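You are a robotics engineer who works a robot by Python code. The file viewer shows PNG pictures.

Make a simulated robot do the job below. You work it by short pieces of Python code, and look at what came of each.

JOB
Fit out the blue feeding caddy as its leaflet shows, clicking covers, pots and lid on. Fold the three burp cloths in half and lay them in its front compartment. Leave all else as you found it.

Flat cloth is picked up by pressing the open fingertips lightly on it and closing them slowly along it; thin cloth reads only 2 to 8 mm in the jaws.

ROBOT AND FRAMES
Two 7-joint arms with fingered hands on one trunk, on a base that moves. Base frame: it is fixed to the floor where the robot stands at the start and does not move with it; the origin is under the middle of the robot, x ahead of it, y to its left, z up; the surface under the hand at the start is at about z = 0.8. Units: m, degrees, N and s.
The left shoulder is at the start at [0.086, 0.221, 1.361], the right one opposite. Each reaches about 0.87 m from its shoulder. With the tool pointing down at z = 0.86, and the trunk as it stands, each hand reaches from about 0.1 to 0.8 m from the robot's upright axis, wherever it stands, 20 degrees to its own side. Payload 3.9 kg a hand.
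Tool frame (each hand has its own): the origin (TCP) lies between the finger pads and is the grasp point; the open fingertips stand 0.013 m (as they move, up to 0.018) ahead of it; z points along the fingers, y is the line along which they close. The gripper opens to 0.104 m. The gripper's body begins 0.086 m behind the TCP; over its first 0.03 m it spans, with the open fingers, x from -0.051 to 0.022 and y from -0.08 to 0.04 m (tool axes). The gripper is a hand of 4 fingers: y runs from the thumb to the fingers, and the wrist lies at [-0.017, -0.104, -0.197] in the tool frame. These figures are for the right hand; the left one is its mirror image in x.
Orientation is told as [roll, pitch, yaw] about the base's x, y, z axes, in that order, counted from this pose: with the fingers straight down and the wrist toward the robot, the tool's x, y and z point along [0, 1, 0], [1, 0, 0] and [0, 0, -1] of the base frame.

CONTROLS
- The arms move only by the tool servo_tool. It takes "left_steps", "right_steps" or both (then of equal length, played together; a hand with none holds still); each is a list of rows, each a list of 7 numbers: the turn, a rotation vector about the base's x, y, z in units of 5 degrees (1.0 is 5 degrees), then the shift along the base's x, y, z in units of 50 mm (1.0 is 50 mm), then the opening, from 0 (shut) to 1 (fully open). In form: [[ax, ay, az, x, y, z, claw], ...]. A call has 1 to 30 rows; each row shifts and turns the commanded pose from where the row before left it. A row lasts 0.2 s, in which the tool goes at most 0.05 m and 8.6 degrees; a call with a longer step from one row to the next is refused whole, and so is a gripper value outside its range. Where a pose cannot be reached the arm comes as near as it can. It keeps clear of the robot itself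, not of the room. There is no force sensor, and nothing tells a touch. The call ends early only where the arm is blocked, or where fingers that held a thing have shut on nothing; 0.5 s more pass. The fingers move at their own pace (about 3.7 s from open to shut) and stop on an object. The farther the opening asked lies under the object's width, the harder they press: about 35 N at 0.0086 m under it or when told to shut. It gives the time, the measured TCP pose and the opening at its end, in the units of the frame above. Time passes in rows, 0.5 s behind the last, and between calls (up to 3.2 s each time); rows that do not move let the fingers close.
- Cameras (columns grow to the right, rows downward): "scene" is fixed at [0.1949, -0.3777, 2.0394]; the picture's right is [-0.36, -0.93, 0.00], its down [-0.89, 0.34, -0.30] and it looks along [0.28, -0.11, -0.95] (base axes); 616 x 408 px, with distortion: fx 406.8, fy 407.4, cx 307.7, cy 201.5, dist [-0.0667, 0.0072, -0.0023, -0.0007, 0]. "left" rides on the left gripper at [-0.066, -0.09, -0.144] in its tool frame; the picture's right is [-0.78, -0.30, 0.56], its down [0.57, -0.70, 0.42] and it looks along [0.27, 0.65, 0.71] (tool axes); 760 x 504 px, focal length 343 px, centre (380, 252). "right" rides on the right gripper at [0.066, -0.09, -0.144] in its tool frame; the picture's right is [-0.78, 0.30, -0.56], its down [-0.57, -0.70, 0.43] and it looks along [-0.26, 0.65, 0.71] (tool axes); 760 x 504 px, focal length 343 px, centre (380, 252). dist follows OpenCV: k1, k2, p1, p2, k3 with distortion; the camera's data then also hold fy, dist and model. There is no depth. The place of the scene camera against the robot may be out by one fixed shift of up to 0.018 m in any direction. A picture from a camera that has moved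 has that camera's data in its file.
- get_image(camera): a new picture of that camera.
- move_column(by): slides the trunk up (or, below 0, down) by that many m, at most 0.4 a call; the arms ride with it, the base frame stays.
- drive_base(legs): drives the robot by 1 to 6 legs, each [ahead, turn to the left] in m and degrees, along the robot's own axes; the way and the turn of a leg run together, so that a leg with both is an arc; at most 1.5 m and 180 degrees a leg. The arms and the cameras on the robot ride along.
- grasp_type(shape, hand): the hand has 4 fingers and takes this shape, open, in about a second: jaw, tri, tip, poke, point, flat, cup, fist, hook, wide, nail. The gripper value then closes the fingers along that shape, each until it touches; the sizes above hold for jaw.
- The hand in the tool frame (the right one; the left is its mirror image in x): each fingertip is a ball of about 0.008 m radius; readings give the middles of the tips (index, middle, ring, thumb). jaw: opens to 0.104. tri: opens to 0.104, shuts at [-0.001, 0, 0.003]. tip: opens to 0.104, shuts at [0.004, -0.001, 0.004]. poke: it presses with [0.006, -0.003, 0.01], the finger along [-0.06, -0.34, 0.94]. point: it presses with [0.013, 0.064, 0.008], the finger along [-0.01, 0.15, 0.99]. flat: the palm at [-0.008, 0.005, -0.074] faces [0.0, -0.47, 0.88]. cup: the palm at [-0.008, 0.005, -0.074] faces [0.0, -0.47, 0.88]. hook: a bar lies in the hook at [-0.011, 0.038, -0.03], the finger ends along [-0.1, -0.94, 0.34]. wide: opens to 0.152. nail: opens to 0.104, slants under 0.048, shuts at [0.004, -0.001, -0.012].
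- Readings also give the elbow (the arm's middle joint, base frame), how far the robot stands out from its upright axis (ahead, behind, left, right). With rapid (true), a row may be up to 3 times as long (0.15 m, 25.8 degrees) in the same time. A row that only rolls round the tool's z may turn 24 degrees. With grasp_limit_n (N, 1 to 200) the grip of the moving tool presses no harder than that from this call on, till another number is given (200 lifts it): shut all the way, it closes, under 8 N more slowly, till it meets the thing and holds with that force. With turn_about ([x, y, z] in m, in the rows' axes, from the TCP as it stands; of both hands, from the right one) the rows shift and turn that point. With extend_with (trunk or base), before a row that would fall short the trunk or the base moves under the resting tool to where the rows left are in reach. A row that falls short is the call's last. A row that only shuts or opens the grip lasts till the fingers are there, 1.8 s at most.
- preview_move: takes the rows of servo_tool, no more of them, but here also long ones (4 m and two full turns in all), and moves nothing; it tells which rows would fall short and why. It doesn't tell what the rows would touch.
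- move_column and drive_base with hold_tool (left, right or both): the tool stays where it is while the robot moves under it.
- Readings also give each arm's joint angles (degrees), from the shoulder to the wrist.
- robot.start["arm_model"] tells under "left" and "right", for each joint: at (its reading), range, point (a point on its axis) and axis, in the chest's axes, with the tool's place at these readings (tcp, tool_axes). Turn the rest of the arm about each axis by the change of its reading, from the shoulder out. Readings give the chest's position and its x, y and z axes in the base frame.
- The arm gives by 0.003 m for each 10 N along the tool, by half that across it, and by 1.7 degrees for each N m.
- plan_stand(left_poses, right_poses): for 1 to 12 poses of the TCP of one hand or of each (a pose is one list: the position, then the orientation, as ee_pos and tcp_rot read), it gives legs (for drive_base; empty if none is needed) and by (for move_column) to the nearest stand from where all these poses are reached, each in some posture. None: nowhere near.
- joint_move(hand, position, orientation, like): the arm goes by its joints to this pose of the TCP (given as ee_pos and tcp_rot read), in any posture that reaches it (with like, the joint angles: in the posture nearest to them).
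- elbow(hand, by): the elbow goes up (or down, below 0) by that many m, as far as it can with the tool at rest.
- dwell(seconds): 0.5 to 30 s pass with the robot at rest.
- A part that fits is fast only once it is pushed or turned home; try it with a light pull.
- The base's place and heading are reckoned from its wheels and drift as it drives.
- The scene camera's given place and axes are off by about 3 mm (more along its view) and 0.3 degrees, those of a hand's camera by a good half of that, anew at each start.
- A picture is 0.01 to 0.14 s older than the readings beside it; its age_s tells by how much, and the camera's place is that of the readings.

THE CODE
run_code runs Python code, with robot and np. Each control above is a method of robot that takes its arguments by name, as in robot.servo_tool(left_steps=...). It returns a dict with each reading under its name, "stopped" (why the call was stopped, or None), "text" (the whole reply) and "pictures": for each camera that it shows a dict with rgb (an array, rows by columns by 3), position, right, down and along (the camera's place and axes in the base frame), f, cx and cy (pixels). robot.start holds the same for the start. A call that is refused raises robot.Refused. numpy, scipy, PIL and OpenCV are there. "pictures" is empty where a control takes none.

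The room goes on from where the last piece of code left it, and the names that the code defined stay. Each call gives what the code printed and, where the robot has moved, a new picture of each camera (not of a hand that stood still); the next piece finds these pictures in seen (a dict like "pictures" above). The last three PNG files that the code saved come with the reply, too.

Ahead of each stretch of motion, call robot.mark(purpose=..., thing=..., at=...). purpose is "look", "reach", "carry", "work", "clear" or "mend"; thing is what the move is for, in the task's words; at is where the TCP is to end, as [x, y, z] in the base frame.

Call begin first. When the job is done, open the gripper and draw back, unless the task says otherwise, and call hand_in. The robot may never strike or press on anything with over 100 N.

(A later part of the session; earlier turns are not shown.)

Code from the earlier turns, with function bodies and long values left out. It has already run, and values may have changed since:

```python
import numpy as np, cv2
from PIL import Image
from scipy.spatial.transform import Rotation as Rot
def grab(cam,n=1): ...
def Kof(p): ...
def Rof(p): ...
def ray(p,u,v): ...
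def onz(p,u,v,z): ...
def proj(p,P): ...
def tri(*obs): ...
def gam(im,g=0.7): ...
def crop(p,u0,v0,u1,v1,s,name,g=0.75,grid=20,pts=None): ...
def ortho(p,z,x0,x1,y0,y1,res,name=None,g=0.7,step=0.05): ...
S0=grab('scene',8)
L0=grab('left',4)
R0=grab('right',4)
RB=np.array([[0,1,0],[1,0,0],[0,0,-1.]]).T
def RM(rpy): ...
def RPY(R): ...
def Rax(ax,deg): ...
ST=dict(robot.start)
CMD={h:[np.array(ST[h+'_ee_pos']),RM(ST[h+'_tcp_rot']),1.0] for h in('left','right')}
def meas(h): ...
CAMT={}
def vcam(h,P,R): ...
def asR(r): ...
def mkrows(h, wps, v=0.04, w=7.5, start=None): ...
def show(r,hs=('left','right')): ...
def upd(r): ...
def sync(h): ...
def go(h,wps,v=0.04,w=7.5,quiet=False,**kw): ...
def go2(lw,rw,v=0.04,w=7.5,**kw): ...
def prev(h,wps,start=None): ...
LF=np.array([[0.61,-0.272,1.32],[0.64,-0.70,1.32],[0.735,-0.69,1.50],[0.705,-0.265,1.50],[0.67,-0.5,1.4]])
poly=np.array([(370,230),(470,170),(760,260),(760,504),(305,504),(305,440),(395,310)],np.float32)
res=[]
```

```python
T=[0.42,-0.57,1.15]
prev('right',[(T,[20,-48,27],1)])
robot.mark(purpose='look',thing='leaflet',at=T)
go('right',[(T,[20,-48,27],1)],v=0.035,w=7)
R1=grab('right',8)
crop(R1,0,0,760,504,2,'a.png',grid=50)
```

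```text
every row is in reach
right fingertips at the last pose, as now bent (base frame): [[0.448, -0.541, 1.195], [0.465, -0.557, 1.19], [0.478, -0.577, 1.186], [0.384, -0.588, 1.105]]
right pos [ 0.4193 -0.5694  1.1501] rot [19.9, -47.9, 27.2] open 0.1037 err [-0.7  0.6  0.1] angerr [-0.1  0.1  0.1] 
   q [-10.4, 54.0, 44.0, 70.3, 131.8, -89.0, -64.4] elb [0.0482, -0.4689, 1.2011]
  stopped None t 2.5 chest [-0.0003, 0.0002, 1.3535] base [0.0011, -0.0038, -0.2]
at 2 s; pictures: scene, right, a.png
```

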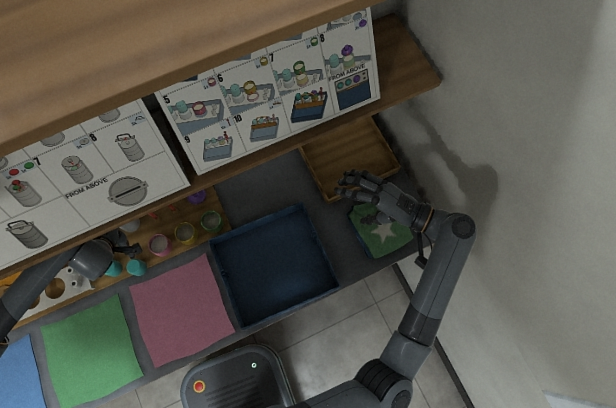

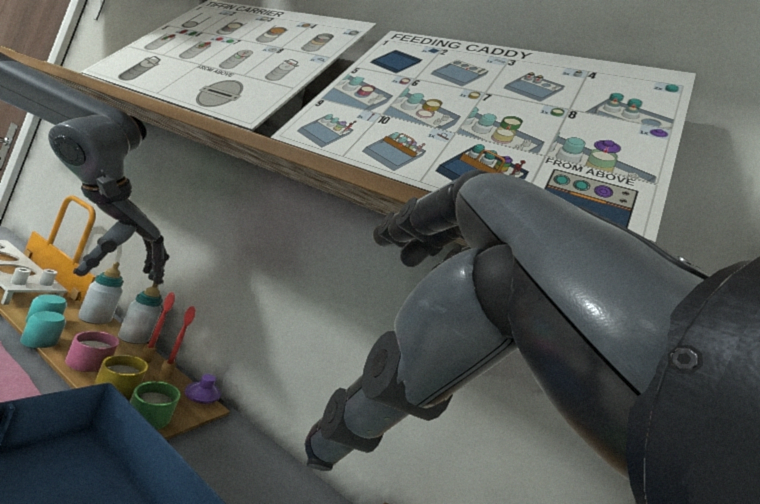

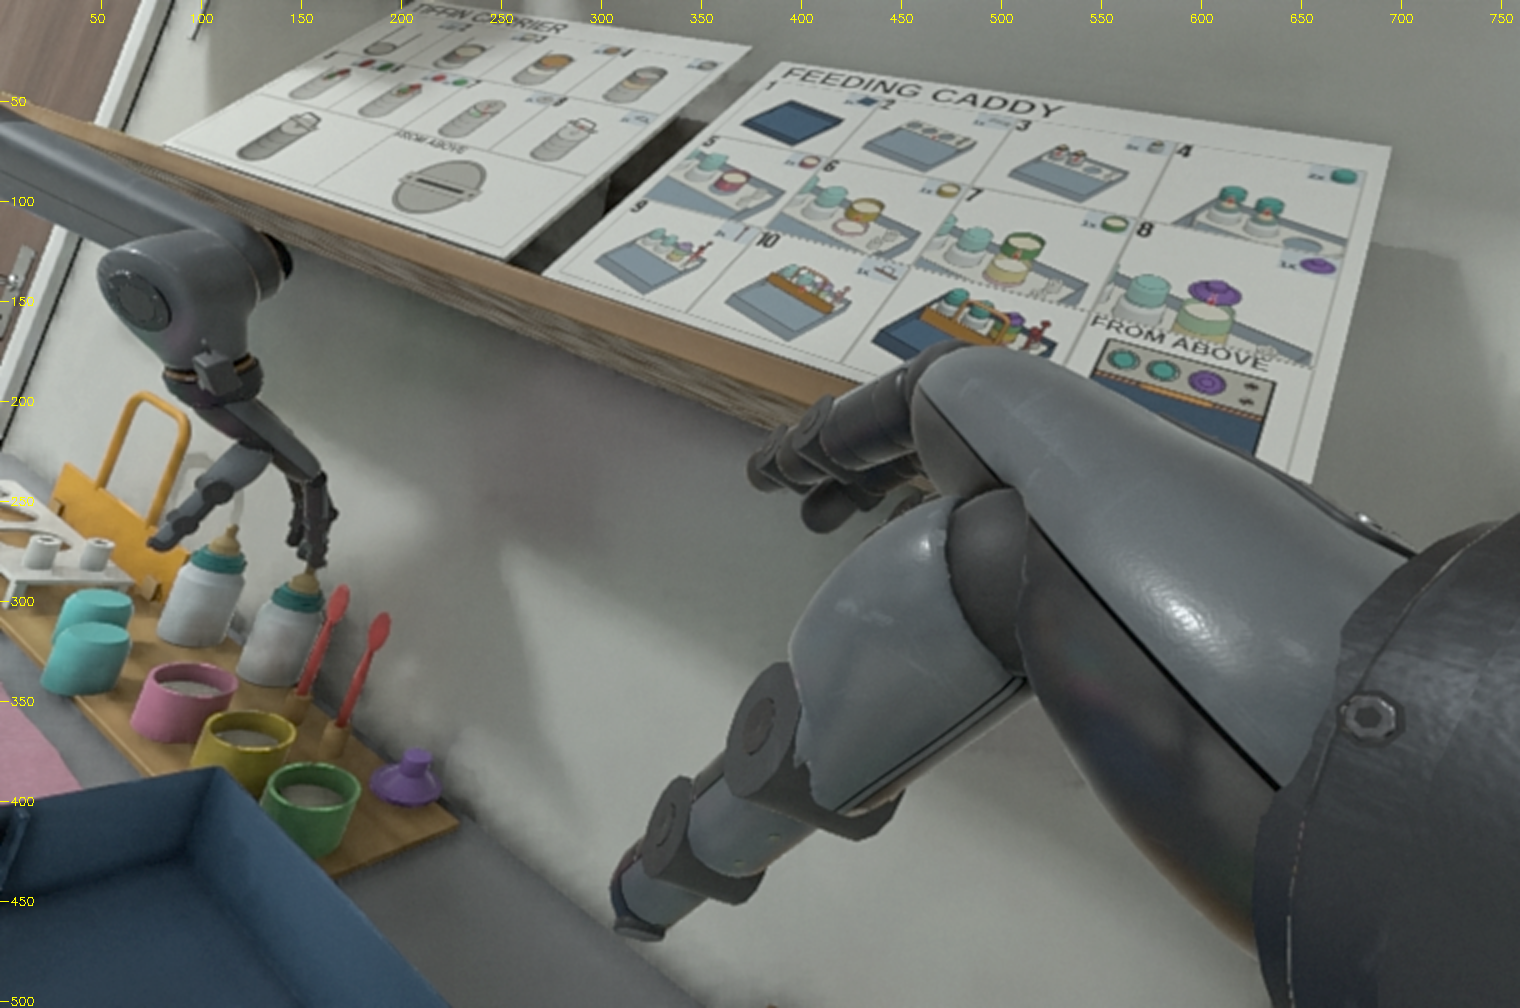

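```python
R1=grab('right',16); S1=grab('scene',16)
# leaflet corners
BL=tri((S1,198,174),(R1,270,137)); print(BL)
print('tiffin BR',tri((S1,190,185),(R1,253,129.5)))
src=np.float32([[390,31],[695,73],[642,296],[270,137]])
H=cv2.getPerspectiveTransform(src,np.float32([[20,20],[1620,20],[1620,1150],[20,1150]]))
Image.fromarray(cv2.warpPerspective(gam(R1['rgb'],.9),H,(1660,1180),flags=cv2.INTER_LANCZOS4)).save('a.png')
crop(R1,420,40,700,230,6,'b.png',g=.9)
crop(R1,0,180,250,460,6,'c.png',g=.8)
```

```text
(array([ 0.5619, -0.2746,  1.2555]), [0.0004, 0.0004])
tiffin BR (array([ 0.5474, -0.2539,  1.2547]), [0.0033, 0.0033])
at 2 s; pictures: a.png, b.png, c.png
```

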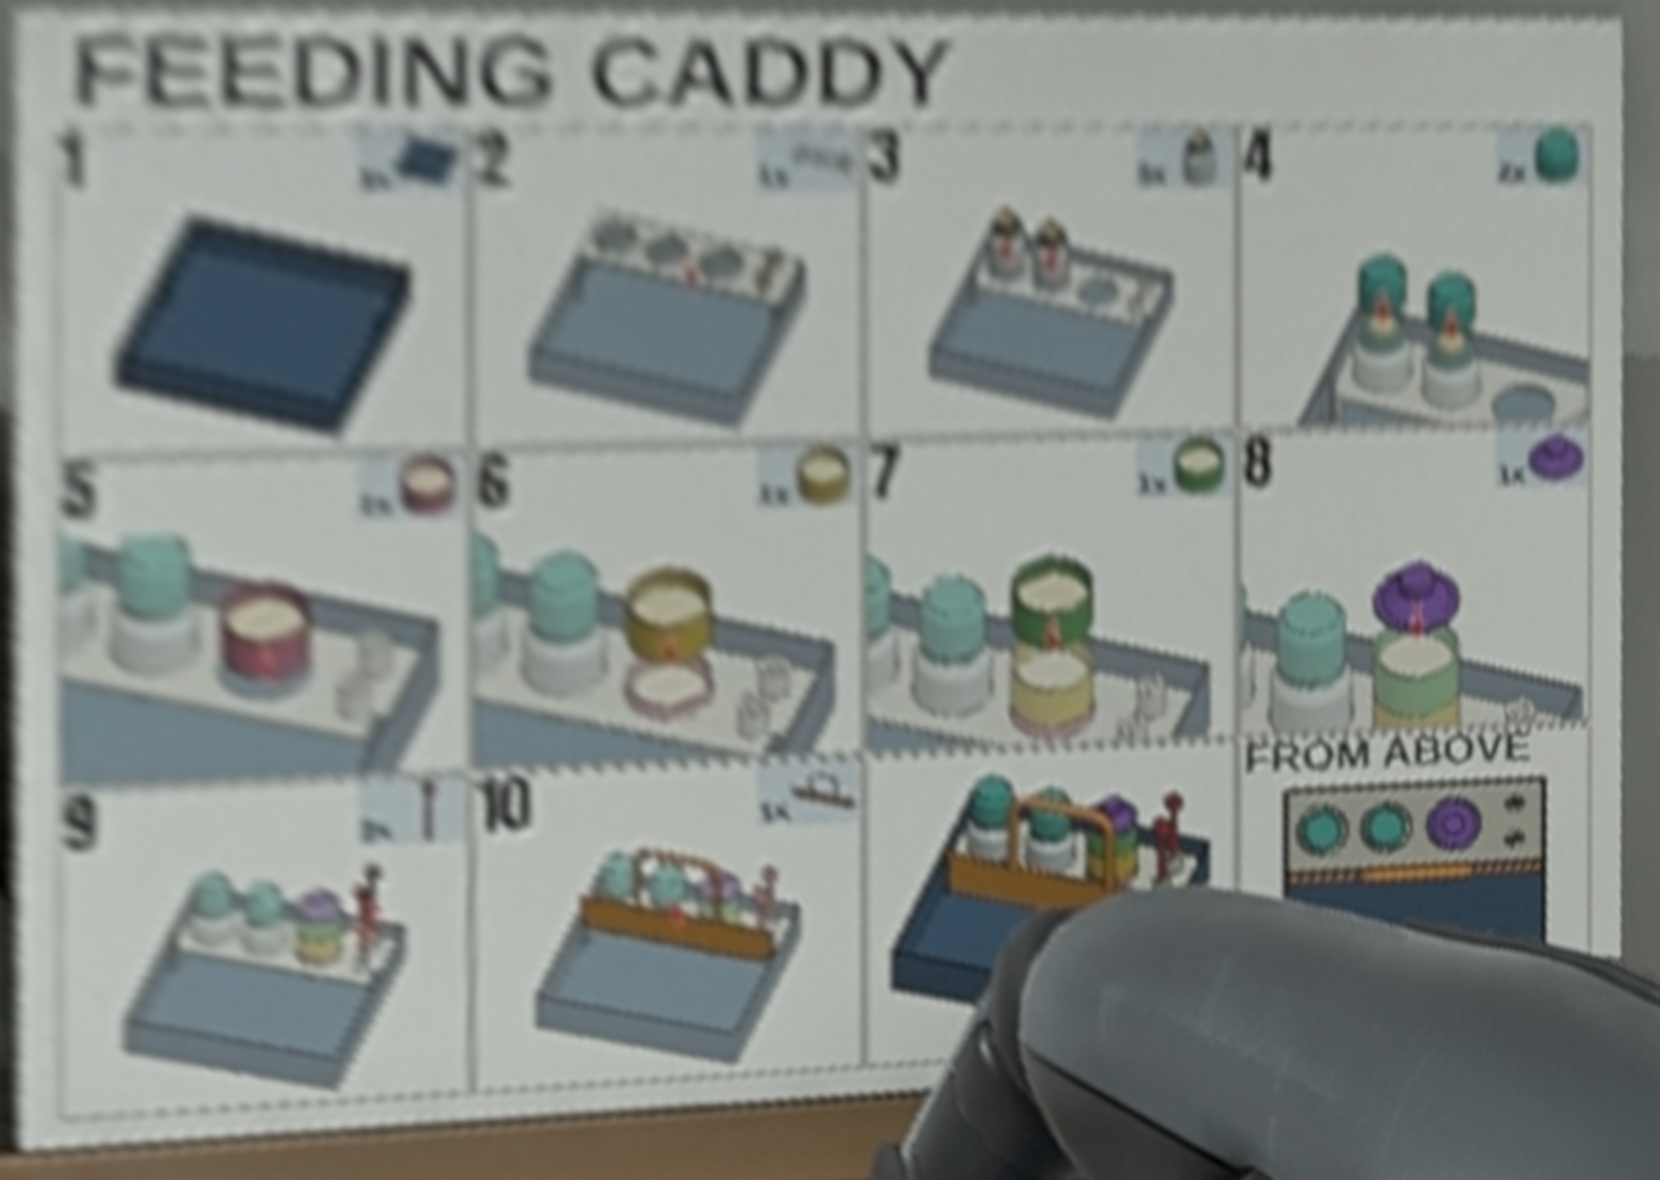

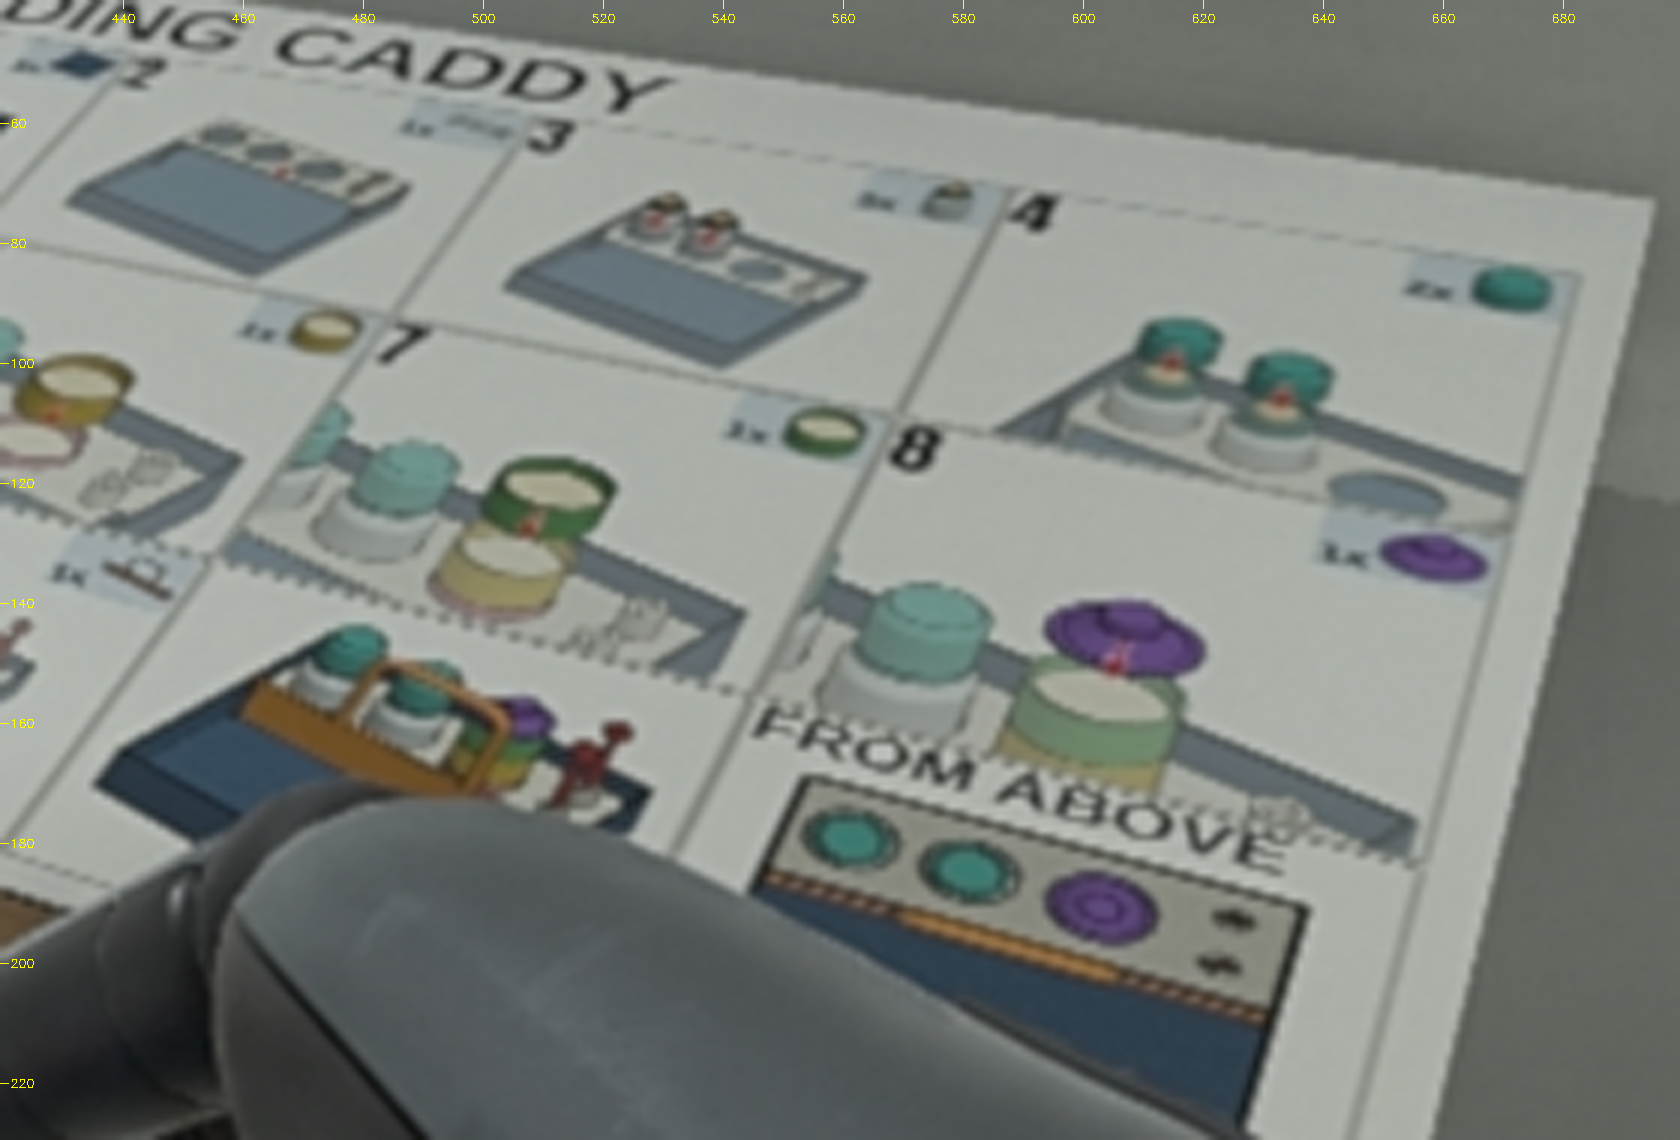

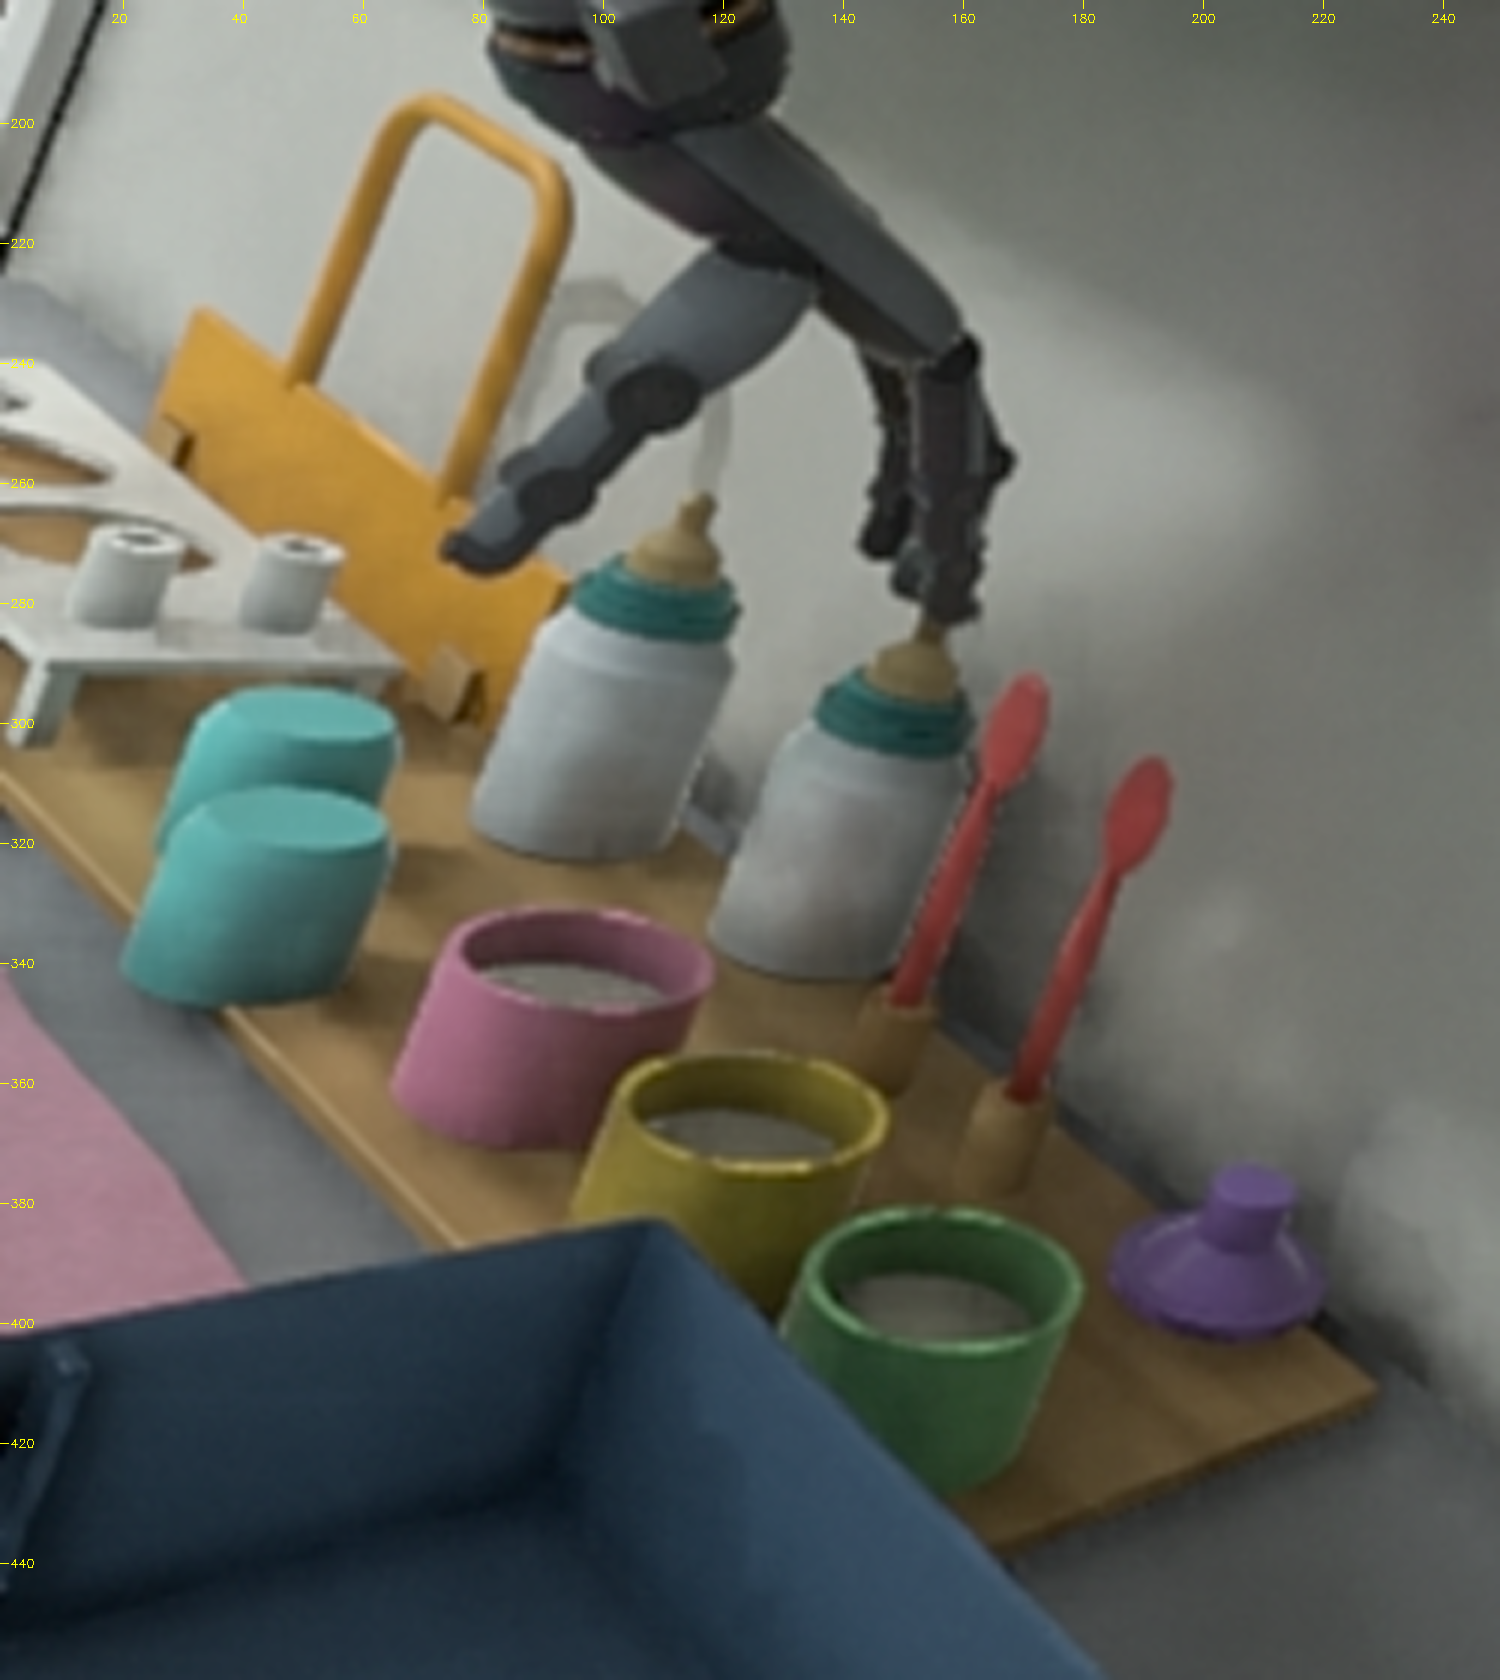

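```python
def T(n,*o):
    X,e=tri(*o); print(n,X,e); return X
T('board corner',(R1,229,411),(L0,667,103),(R0,262,8))
T('knob',(R1,208,376.7),(L0,616,130)); T('knob',(R1,208,376.7),(L0,616,130),(S1,195.5,194.5))
T('pink',(R1,96.5,339.3),(L0,545,360)); T('pink',(R1,96.5,339.3),(L0,545,360),(S1,157.5,244))
T('yellow',(R1,125.5,364.5),(L0,665,278)); T('yellow',(R1,125.5,364.5),(L0,665,278),(S1,184.3,232))
T('green',(R1,156,392.5),(S1,210.5,221))
T('caddy BL',(R1,108.5,382.5),(S1,208.3,240))
T('cover1',(R1,46.5,315.5),(S1,132,266.5))
T('cover2',(R1,48,298),(L0,360,478))
T('sock front',(R1,22,269),(S1,73,283))
T('sock back',(R1,49.5,270.5),(S1,69,270),(L0,246,492))
T('spoon1 bowl',(R1,168.5,301.5),(L0,444,200)); T('spoon2 bowl',(R1,189,315),(L0,522,134))
T('spoon1 sock',(R1,150,346.5),(L0,492,260)); T('spoon2 sock',(R1,170,362.5),(L0,553,213))
T('bottle R collar',(R1,150,296),(L0,362,273))
T('div corner',(R1,94.5,276),(L0,257,400))
T('rack BR',(R1,66,290),(L0,294,446))
T('rack FR',(R1,7,289),(S1,90,288))
crop(S1,190,185,360,345,8,'a.png',g=0.55)
crop(R1,0,380,240,504,6,'b.png',g=.55)
crop(R0,280,140,420,300,8,'c.png',g=.55)
```

```text
board corner [ 0.7162 -0.2557  0.8128] [0.0023, 0.002, 0.0006]
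knob [ 0.6975 -0.1988  0.8488] [0.0021, 0.0021]
knob [ 0.6938 -0.1973  0.8497] [0.0053, 0.0004, 0.0055]
pink [ 0.5771 -0.0588  0.8582] [0.0034, 0.0034]
pink [ 0.5779 -0.0529  0.857 ] [0.0055, 0.0057, 0.0077]
yellow [ 0.5849 -0.1413  0.8576] [0.0031, 0.0031]
yellow [ 0.5847 -0.1371  0.8582] [0.0054, 0.0039, 0.0061]
green [ 0.5933 -0.2162  0.8539] [0.004, 0.004]
caddy BL [ 0.5352 -0.1949  0.8693] [0.0039, 0.0039]
cover1 [0.545  0.0451 0.8504] [0.0045, 0.0045]
cover2 [0.5638 0.097  0.8595] [0.0007, 0.0007]
sock front [0.5546 0.218  0.8646] [0.0043, 0.0043]
sock back [0.596  0.2198 0.8629] [0.0057, 0.005, 0.0045]
spoon1 bowl [ 0.6688 -0.0657  0.9311] [0.001, 0.001]
spoon2 bowl [ 0.6727 -0.1256  0.9328] [0.0011, 0.0011]
spoon1 sock [ 0.6669 -0.0667  0.84  ] [0.002, 0.002]
spoon2 sock [ 0.6723 -0.1262  0.8397] [0.002, 0.002]
bottle R collar [0.6863 0.0201 0.9029] [0.0029, 0.0029]
div corner [0.6561 0.173  0.8793] [0.0021, 0.0021]
rack BR [0.6145 0.1662 0.8475] [0.0019, 0.0019]
rack FR [0.5325 0.1865 0.835 ] [0.0058, 0.0058]
at 2 s; pictures: a.png, b.png, c.png
```

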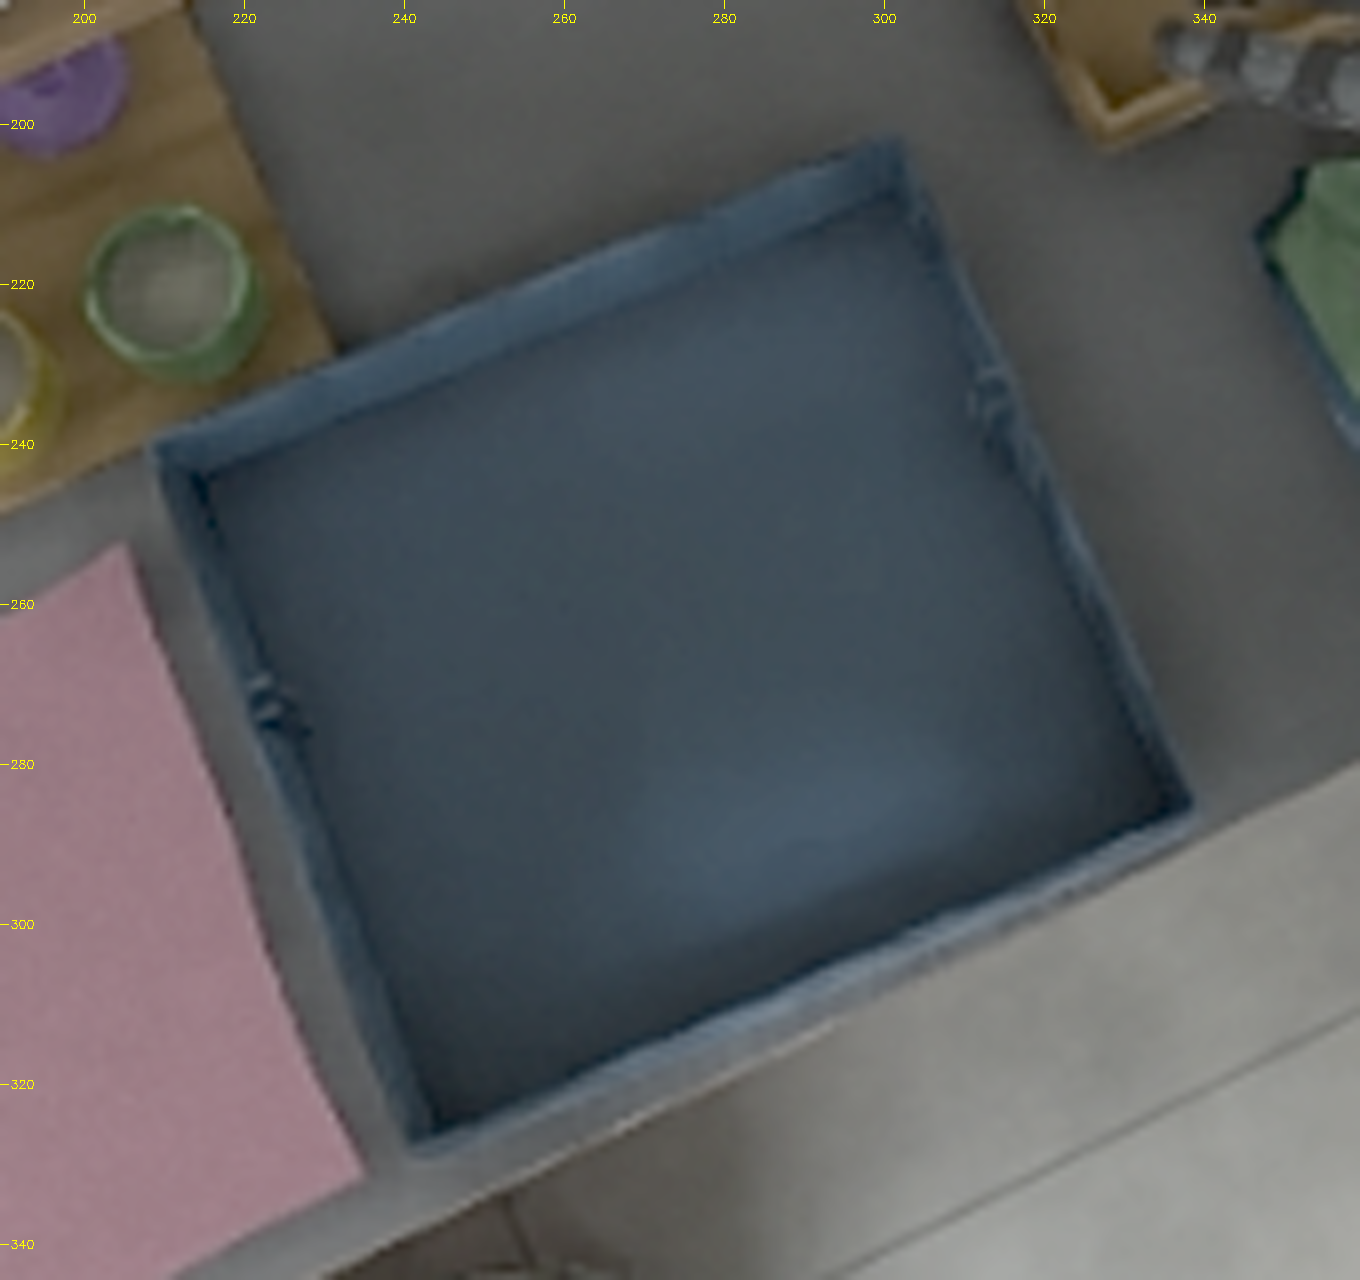

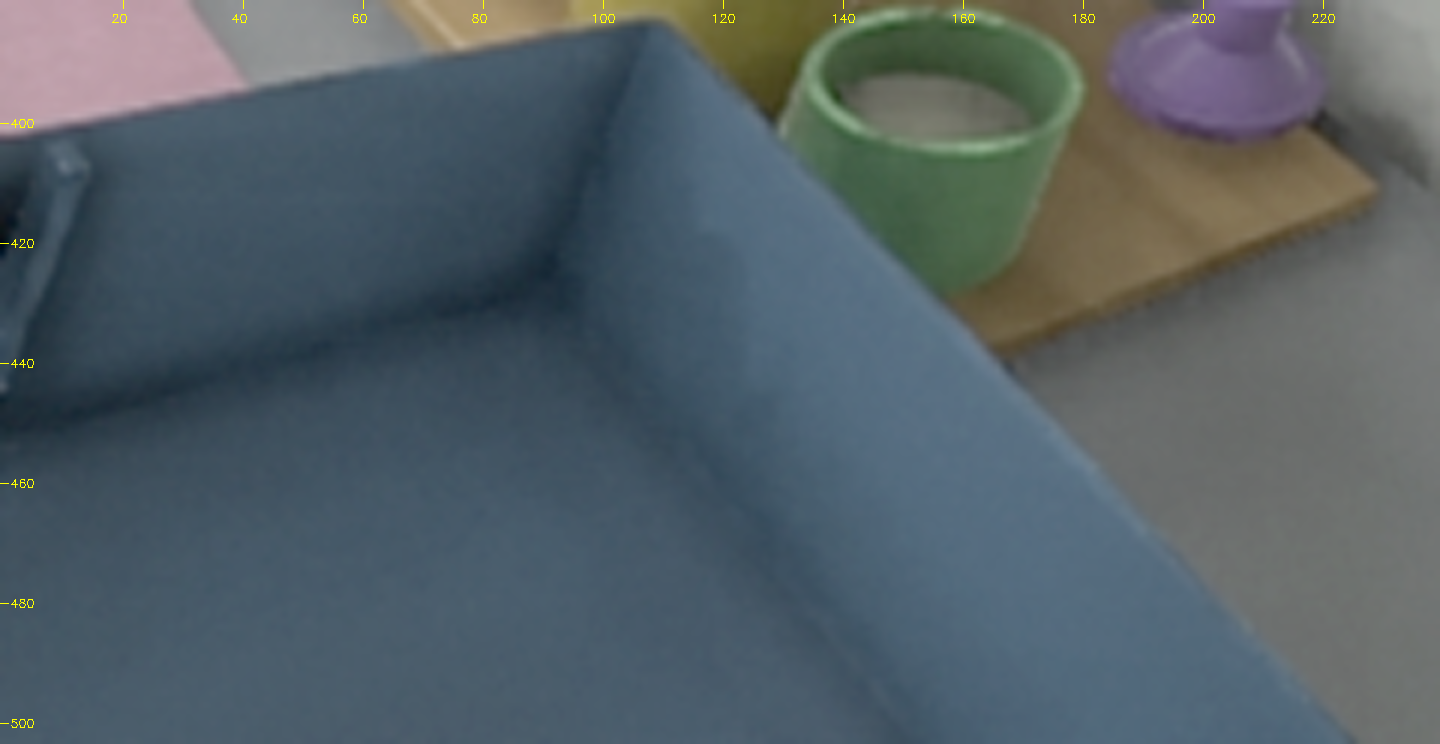

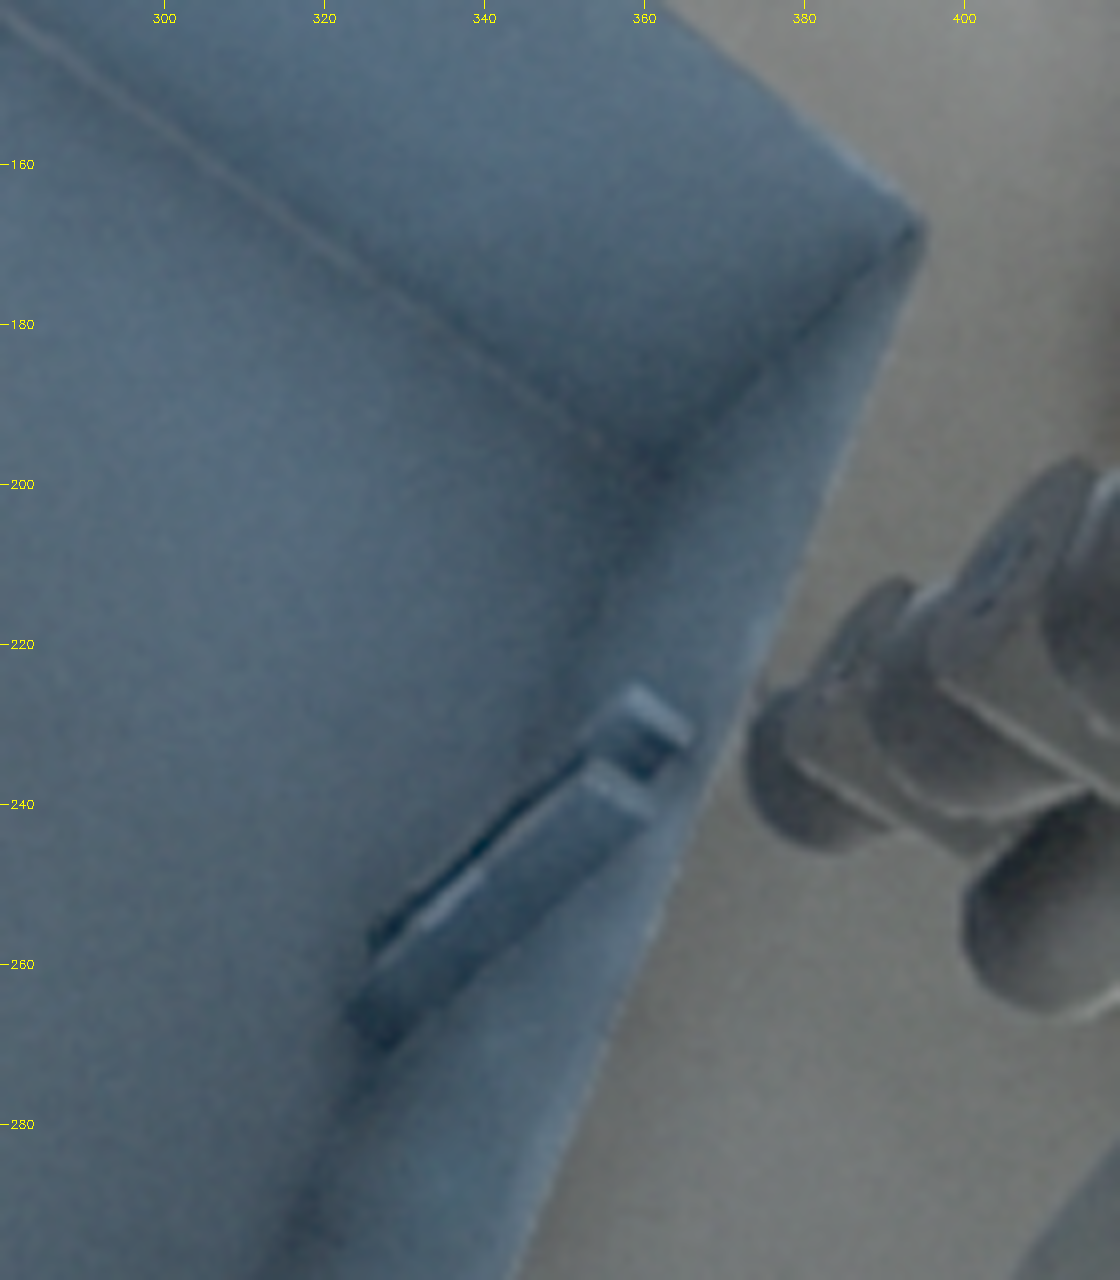

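```python
from scipy.optimize import least_squares
AM=robot.start['arm_model']
def fk(h,q,chest=None):
    m=AM[h]; chest=np.array(ST['chest position'] if chest is None else chest)
    R=np.eye(3);t=np.zeros(3);pts=[]
    for i in range(7):
        p=np.array(m['point'][i]);a=np.array(m['axis'][i]); pts.append(R@p+t+chest)
        Ri=Rax(a,q[i]-m['at'][i]); t=R@(p-Ri@p)+t; R=R@Ri
    return R@np.array(m['tcp'])+t+chest, R@np.array(m['tool_axes']).T, np.array(pts)
def ik(h,P,R,q0,chest=None,wq=1e-4):
    lo,hi=np.array(AM[h]['range']).T; R=asR(R); q0=np.clip(q0,lo+1,hi-1)
    def f(q):
        p,r,_=fk(h,q,chest)
        return np.r_[(p-P)*10,Rot.from_matrix(r@R.T).as_rotvec(),(q-q0)*wq]
    s=least_squares(f,q0,bounds=(lo,hi)); return s.x,np.linalg.norm(s.fun[:6])
for h in('left','right'):
    p,r,pts=fk(h,ST[h+'_joint angles']); print(p,RPY(r),ST[h+'_ee_pos'],pts[3],pts[5])
def ikpath(h,poses,dz=0,q=None):
    q=np.array(ST[h+'_joint angles'] if q is None else q); ch=np.array([0,0,1.3535+dz])
    for P,r in poses:
        q,e=ik(h,np.array(P),r,q,ch); pts=fk(h,q,ch)[2]
        print(P,np.round(RPY(asR(r))),'err %.3f'%e,q.round(),'elb',pts[3].round(2),'wr',pts[5].round(2))
for dz in(0,-0.15,-0.22):
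    print(dz);ikpath('left',[([0.55,0.15,0.95],[0,0,-40]),([0.565,0.35,0.93],[0,0,-85]),([0.565,0.35,0.845],[0,0,-85]),([0.45,0.1,0.95],[0,0,-85]),([0.49,-0.31,0.93],[0,0,-88]),([0.49,-0.31,0.835],[0,0,-88])],dz)
for n,(u,v) in dict(BL=(208.2,239.7),BR=(302.2,201.8),FR=(339,285),FL=(240.5,327.3),railL=(222.7,271.5),railR=(312.7,233)).items(): print(n,onz(S1,u,v,0.872))
print(onz(R0,395.5,167.5,.872),onz(R0,280,454,.872),onz(R1,108.5,382.5,.872))
for n,(u,v) in dict(h3=(54.5,288),h2=(30,298),fr=(90,288.5),fl=(20,319)).items(): print(n,onz(S1,u,v,0.845))
```

```text
[ 0.6036 -0.0056  0.9537] [-0.1624  0.2765 -0.1076] [0.6038, -0.006, 0.9534] [0.3244 0.3017 1.2162] [0.5001 0.0119 1.1507]
[ 0.4191 -0.5689  1.1499] [ 19.9692 -47.9181  27.1789] [0.4193, -0.5694, 1.1501] [ 0.0473 -0.4688  1.2004] [ 0.2765 -0.7353  1.1924]
0
[0.55, 0.15, 0.95] [  0.   0. -40.] err 0.023 [  81.   63. -114.   91.  -91.   10. -172.] elb [0.31 0.41 1.38] wr [0.48 0.23 1.15]
[0.565, 0.35, 0.93] [  0.   0. -85.] err 0.000 [  86.   46. -147.   50. -159.  -61. -123.] elb [0.35 0.35 1.37] wr [0.57 0.46 1.13]
[0.565, 0.35, 0.845] [  0.   0. -85.] err 0.000 [  67.   35. -138.   24. -161.  -67. -123.] elb [0.34 0.33 1.26] wr [0.57 0.46 1.04]
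[0.45, 0.1, 0.95] [  0.   0. -85.] err 0.000 [ 108.   40. -143.   99. -144.  -21. -126.] elb [0.36 0.29 1.47] wr [0.46 0.21 1.15]
[0.49, -0.31, 0.93] [  0.   0. -88.] err 0.129 [  98.  -23. -135.   33. -164.  -24.  -69.] elb [0.3  0.02 1.32] wr [ 0.49 -0.18  1.12]
[0.49, -0.31, 0.835] [  0.   0. -88.] err 0.353 [  77.  -23. -129.   25. -164.  -13.  -92.] elb [0.29 0.04 1.25] wr [ 0.45 -0.15  1.01]
-0.15
[0.55, 0.15, 0.95] [  0.   0. -40.] err 0.060 [  83.   79.  -94.  105.  -90.   32. -172.] elb [0.25 0.45 1.27] wr [0.47 0.22 1.15]
[0.565, 0.35, 0.93] [  0.   0. -85.] err 0.148 [ 104.   59. -147.   61. -164.  -71. -116.] elb [0.31 0.38 1.31] wr [0.58 0.48 1.11]
[0.565, 0.35, 0.845] [  0.   0. -85.] err 0.021 [  96.   53. -147.   60. -164.  -61. -120.] elb [0.33 0.37 1.27] wr [0.57 0.46 1.04]
[0.45, 0.1, 0.95] [  0.   0. -85.] err 0.000 [ 134.   49. -147.  114. -159.  -27. -101.] elb [0.28 0.3  1.43] wr [0.46 0.21 1.15]
[0.49, -0.31, 0.93] [  0.   0. -88.] err 0.000 [ 124.  -16. -130.   46. -163.  -34.  -55.] elb [0.29 0.01 1.29] wr [ 0.5  -0.21  1.13]
[0.49, -0.31, 0.835] [  0.   0. -88.] err 0.032 [ 109.  -23. -136.   35. -164.  -31.  -60.] elb [0.29 0.01 1.21] wr [ 0.5  -0.2   1.03]
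-0.22
[0.55, 0.15, 0.95] [  0.   0. -40.] err 0.082 [  74.   82.  -73.  107.  -90.   46. -172.] elb [0.24 0.47 1.19] wr [0.47 0.22 1.15]
[0.565, 0.35, 0.93] [  0.   0. -85.] err 0.230 [ 109.   61. -147.   58. -164.  -81. -111.] elb [0.3  0.38 1.26] wr [0.59 0.5  1.1 ]
[0.565, 0.35, 0.845] [  0.   0. -85.] err 0.128 [ 102.   59. -147.   61. -164.  -69. -117.] elb [0.32 0.38 1.23] wr [0.58 0.48 1.03]
[0.45, 0.1, 0.95] [  0.   0. -85.] err 0.099 [ 142.   55. -147.  114. -164.  -36.  -93.] elb [0.25 0.32 1.38] wr [0.47 0.21 1.14]
[0.49, -0.31, 0.93] [  0.   0. -88.] err 0.000 [ 132.  -11. -127.   50. -164.  -38.  -52.] elb [0.28 0.02 1.26] wr [ 0.5  -0.21  1.13]
[0.49, -0.31, 0.835] [  0.   0. -88.] err 0.000 [ 120.  -18. -131.   44. -164.  -33.  -56.] elb [0.29 0.01 1.2 ] wr [ 0.5  -0.21  1.03]
BL [ 0.5318 -0.1938  0.872 ]
BR [ 0.5424 -0.4927  0.872 ]
FR [ 0.2739 -0.503   0.872 ]
FL [ 0.2632 -0.2049  0.872 ]
railL [ 0.4279 -0.2057  0.872 ]
railR [ 0.4416 -0.4876  0.872 ]
[ 0.5487 -0.4918  0.872 ] [ 0.2813 -0.5039  0.872 ] [ 0.5369 -0.1994  0.872 ]
h3 [0.5611 0.2858 0.845 ]
h2 [0.5577 0.3633 0.845 ]
fr [0.5226 0.1833 0.845 ]
fl [0.5077 0.4038 0.845 ]
at 2 s; pictures: none, as the robot has not moved
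```

```python
rng=np.random.default_rng(0)
def margin(h,q):
    lo,hi=np.array(AM[h]['range']).T; return np.minimum(q-lo,hi-q).min()
def sols(h,P,r,dz=0,n=25,top=4,zmax=None,chest=None):
    lo,hi=np.array(AM[h]['range']).T; ch=np.array([0,0,1.3535+dz]) if chest is None else chest; out=[]
    for i in range(n):
        q,e=ik(h,np.array(P),r,rng.uniform(lo*.8+hi*.2,lo*.2+hi*.8),ch,wq=1e-5)
        if e<2e-3: out.append((margin(h,q),q,fk(h,q,ch)[2]))
    out.sort(key=lambda a:-a[0])
    print(h,P,r,dz,len(out))
    for m,q,pts in out[:top]: print('    m%.0f'%m,q.round(),'elb',pts[3].round(2))
    return out
for yw in (5,-85):
  for dz in (0,-0.15):
    sols('left',[0.565,0.33,0.845],[0,0,yw],dz)
    sols('left',[0.49,-0.31,0.84],[0,0,yw],dz)
for yw in (5,95):
  for dz in (-0.15,-0.25):
    sols('right',[0.565,0.30,0.845],[0,0,yw],dz)
```

```text
left [0.565, 0.33, 0.845] [0, 0, 5] 0 22
    m56 [  5.  38. -27.  88.  15. -45.  38.] elb [0.12 0.39 1.12]
    m56 [ 39.  66. -87.  88.   8. -29.  96.] elb [0.22 0.46 1.26]
    m56 [ 33.  65. -78.  88.  11. -31.  87.] elb [0.2  0.46 1.24]
    m56 [ 14.  53. -47.  88.  16. -38.  59.] elb [0.15 0.44 1.17]
left [0.49, -0.31, 0.84] [0, 0, 5] 0 0
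left [0.565, 0.33, 0.845] [0, 0, 5] -0.15 23
    m39 [  80.   83. -108.   98. -121.   29. -118.] elb [0.23 0.47 1.26]
    m36 [  5.  23.  -3. 108.  14. -74.  17.] elb [0.13 0.34 0.94]
    m36 [  5.  26.  -5. 108.  16. -74.  19.] elb [0.12 0.34 0.94]
    m35 [  4.  38. -12. 109.  21. -69.  29.] elb [0.12 0.39 0.97]
left [0.49, -0.31, 0.84] [0, 0, 5] -0.15 0
left [0.565, 0.33, 0.845] [0, 0, -85] 0 20
    m48 [ 39.  46. -47.  51. 106. -67. -94.] elb [0.27 0.39 1.21]
    m46 [ 37.  44. -42.  51. 102. -69. -94.] elb [0.26 0.39 1.2 ]
    m41 [ 34.  40. -30.  51.  91. -74. -93.] elb [0.25 0.38 1.18]
    m36 [ 32.  34. -17.  51.  78. -79. -94.] elb [0.25 0.36 1.16]
left [0.49, -0.31, 0.84] [0, 0, -85] 0 0
left [0.565, 0.33, 0.845] [0, 0, -85] -0.15 22
    m53 [ 59.  70. -89.  62. -34.  62.  74.] elb [0.26 0.45 1.18]
    m53 [ 58.  70. -88.  62. -34.  62.  74.] elb [0.26 0.45 1.18]
    m53 [ 58.  70. -88.  62. -34.  62.  74.] elb [0.26 0.45 1.18]
    m52 [ 62.  71. -95.  63. -29.  61.  72.] elb [0.26 0.45 1.19]
left [0.49, -0.31, 0.84] [0, 0, -85] -0.15 18
    m14 [ 69.  -9. -70.  54.  70. -48. -14.] elb [0.32 0.1  1.09]
    m14 [ 68.  -9. -70.  54.  70. -48. -15.] elb [0.32 0.1  1.09]
    m13 [  88.  -10. -113.   34.  -30.   33.  127.] elb [0.34 0.08 1.16]
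    m13 [ 82. -10. -98.  31. -51.  38. 132.] elb [0.33 0.08 1.14]
right [0.565, 0.3, 0.845] [0, 0, 5] -0.15 0
right [0.565, 0.3, 0.845] [0, 0, 5] -0.25 21
    m10 [102. -13. -98.  50.  70. -63.  90.] elb [ 0.32 -0.04  1.12]
    m6 [  97.  -17.  -74.   25. -123.   66. -117.] elb [ 0.31 -0.03  1.1 ]
    m6 [ 84. -17. -73.  45.  39. -74.  80.] elb [ 0.31 -0.04  1.05]
    m5 [ 103.  -18.  -92.   23. -101.   61. -116.] elb [ 0.31 -0.02  1.12]
right [0.565, 0.3, 0.845] [0, 0, 95] -0.15 0
right [0.565, 0.3, 0.845] [0, 0, 95] -0.25 0
at 2 s; pictures: none, as the robot has not moved
```

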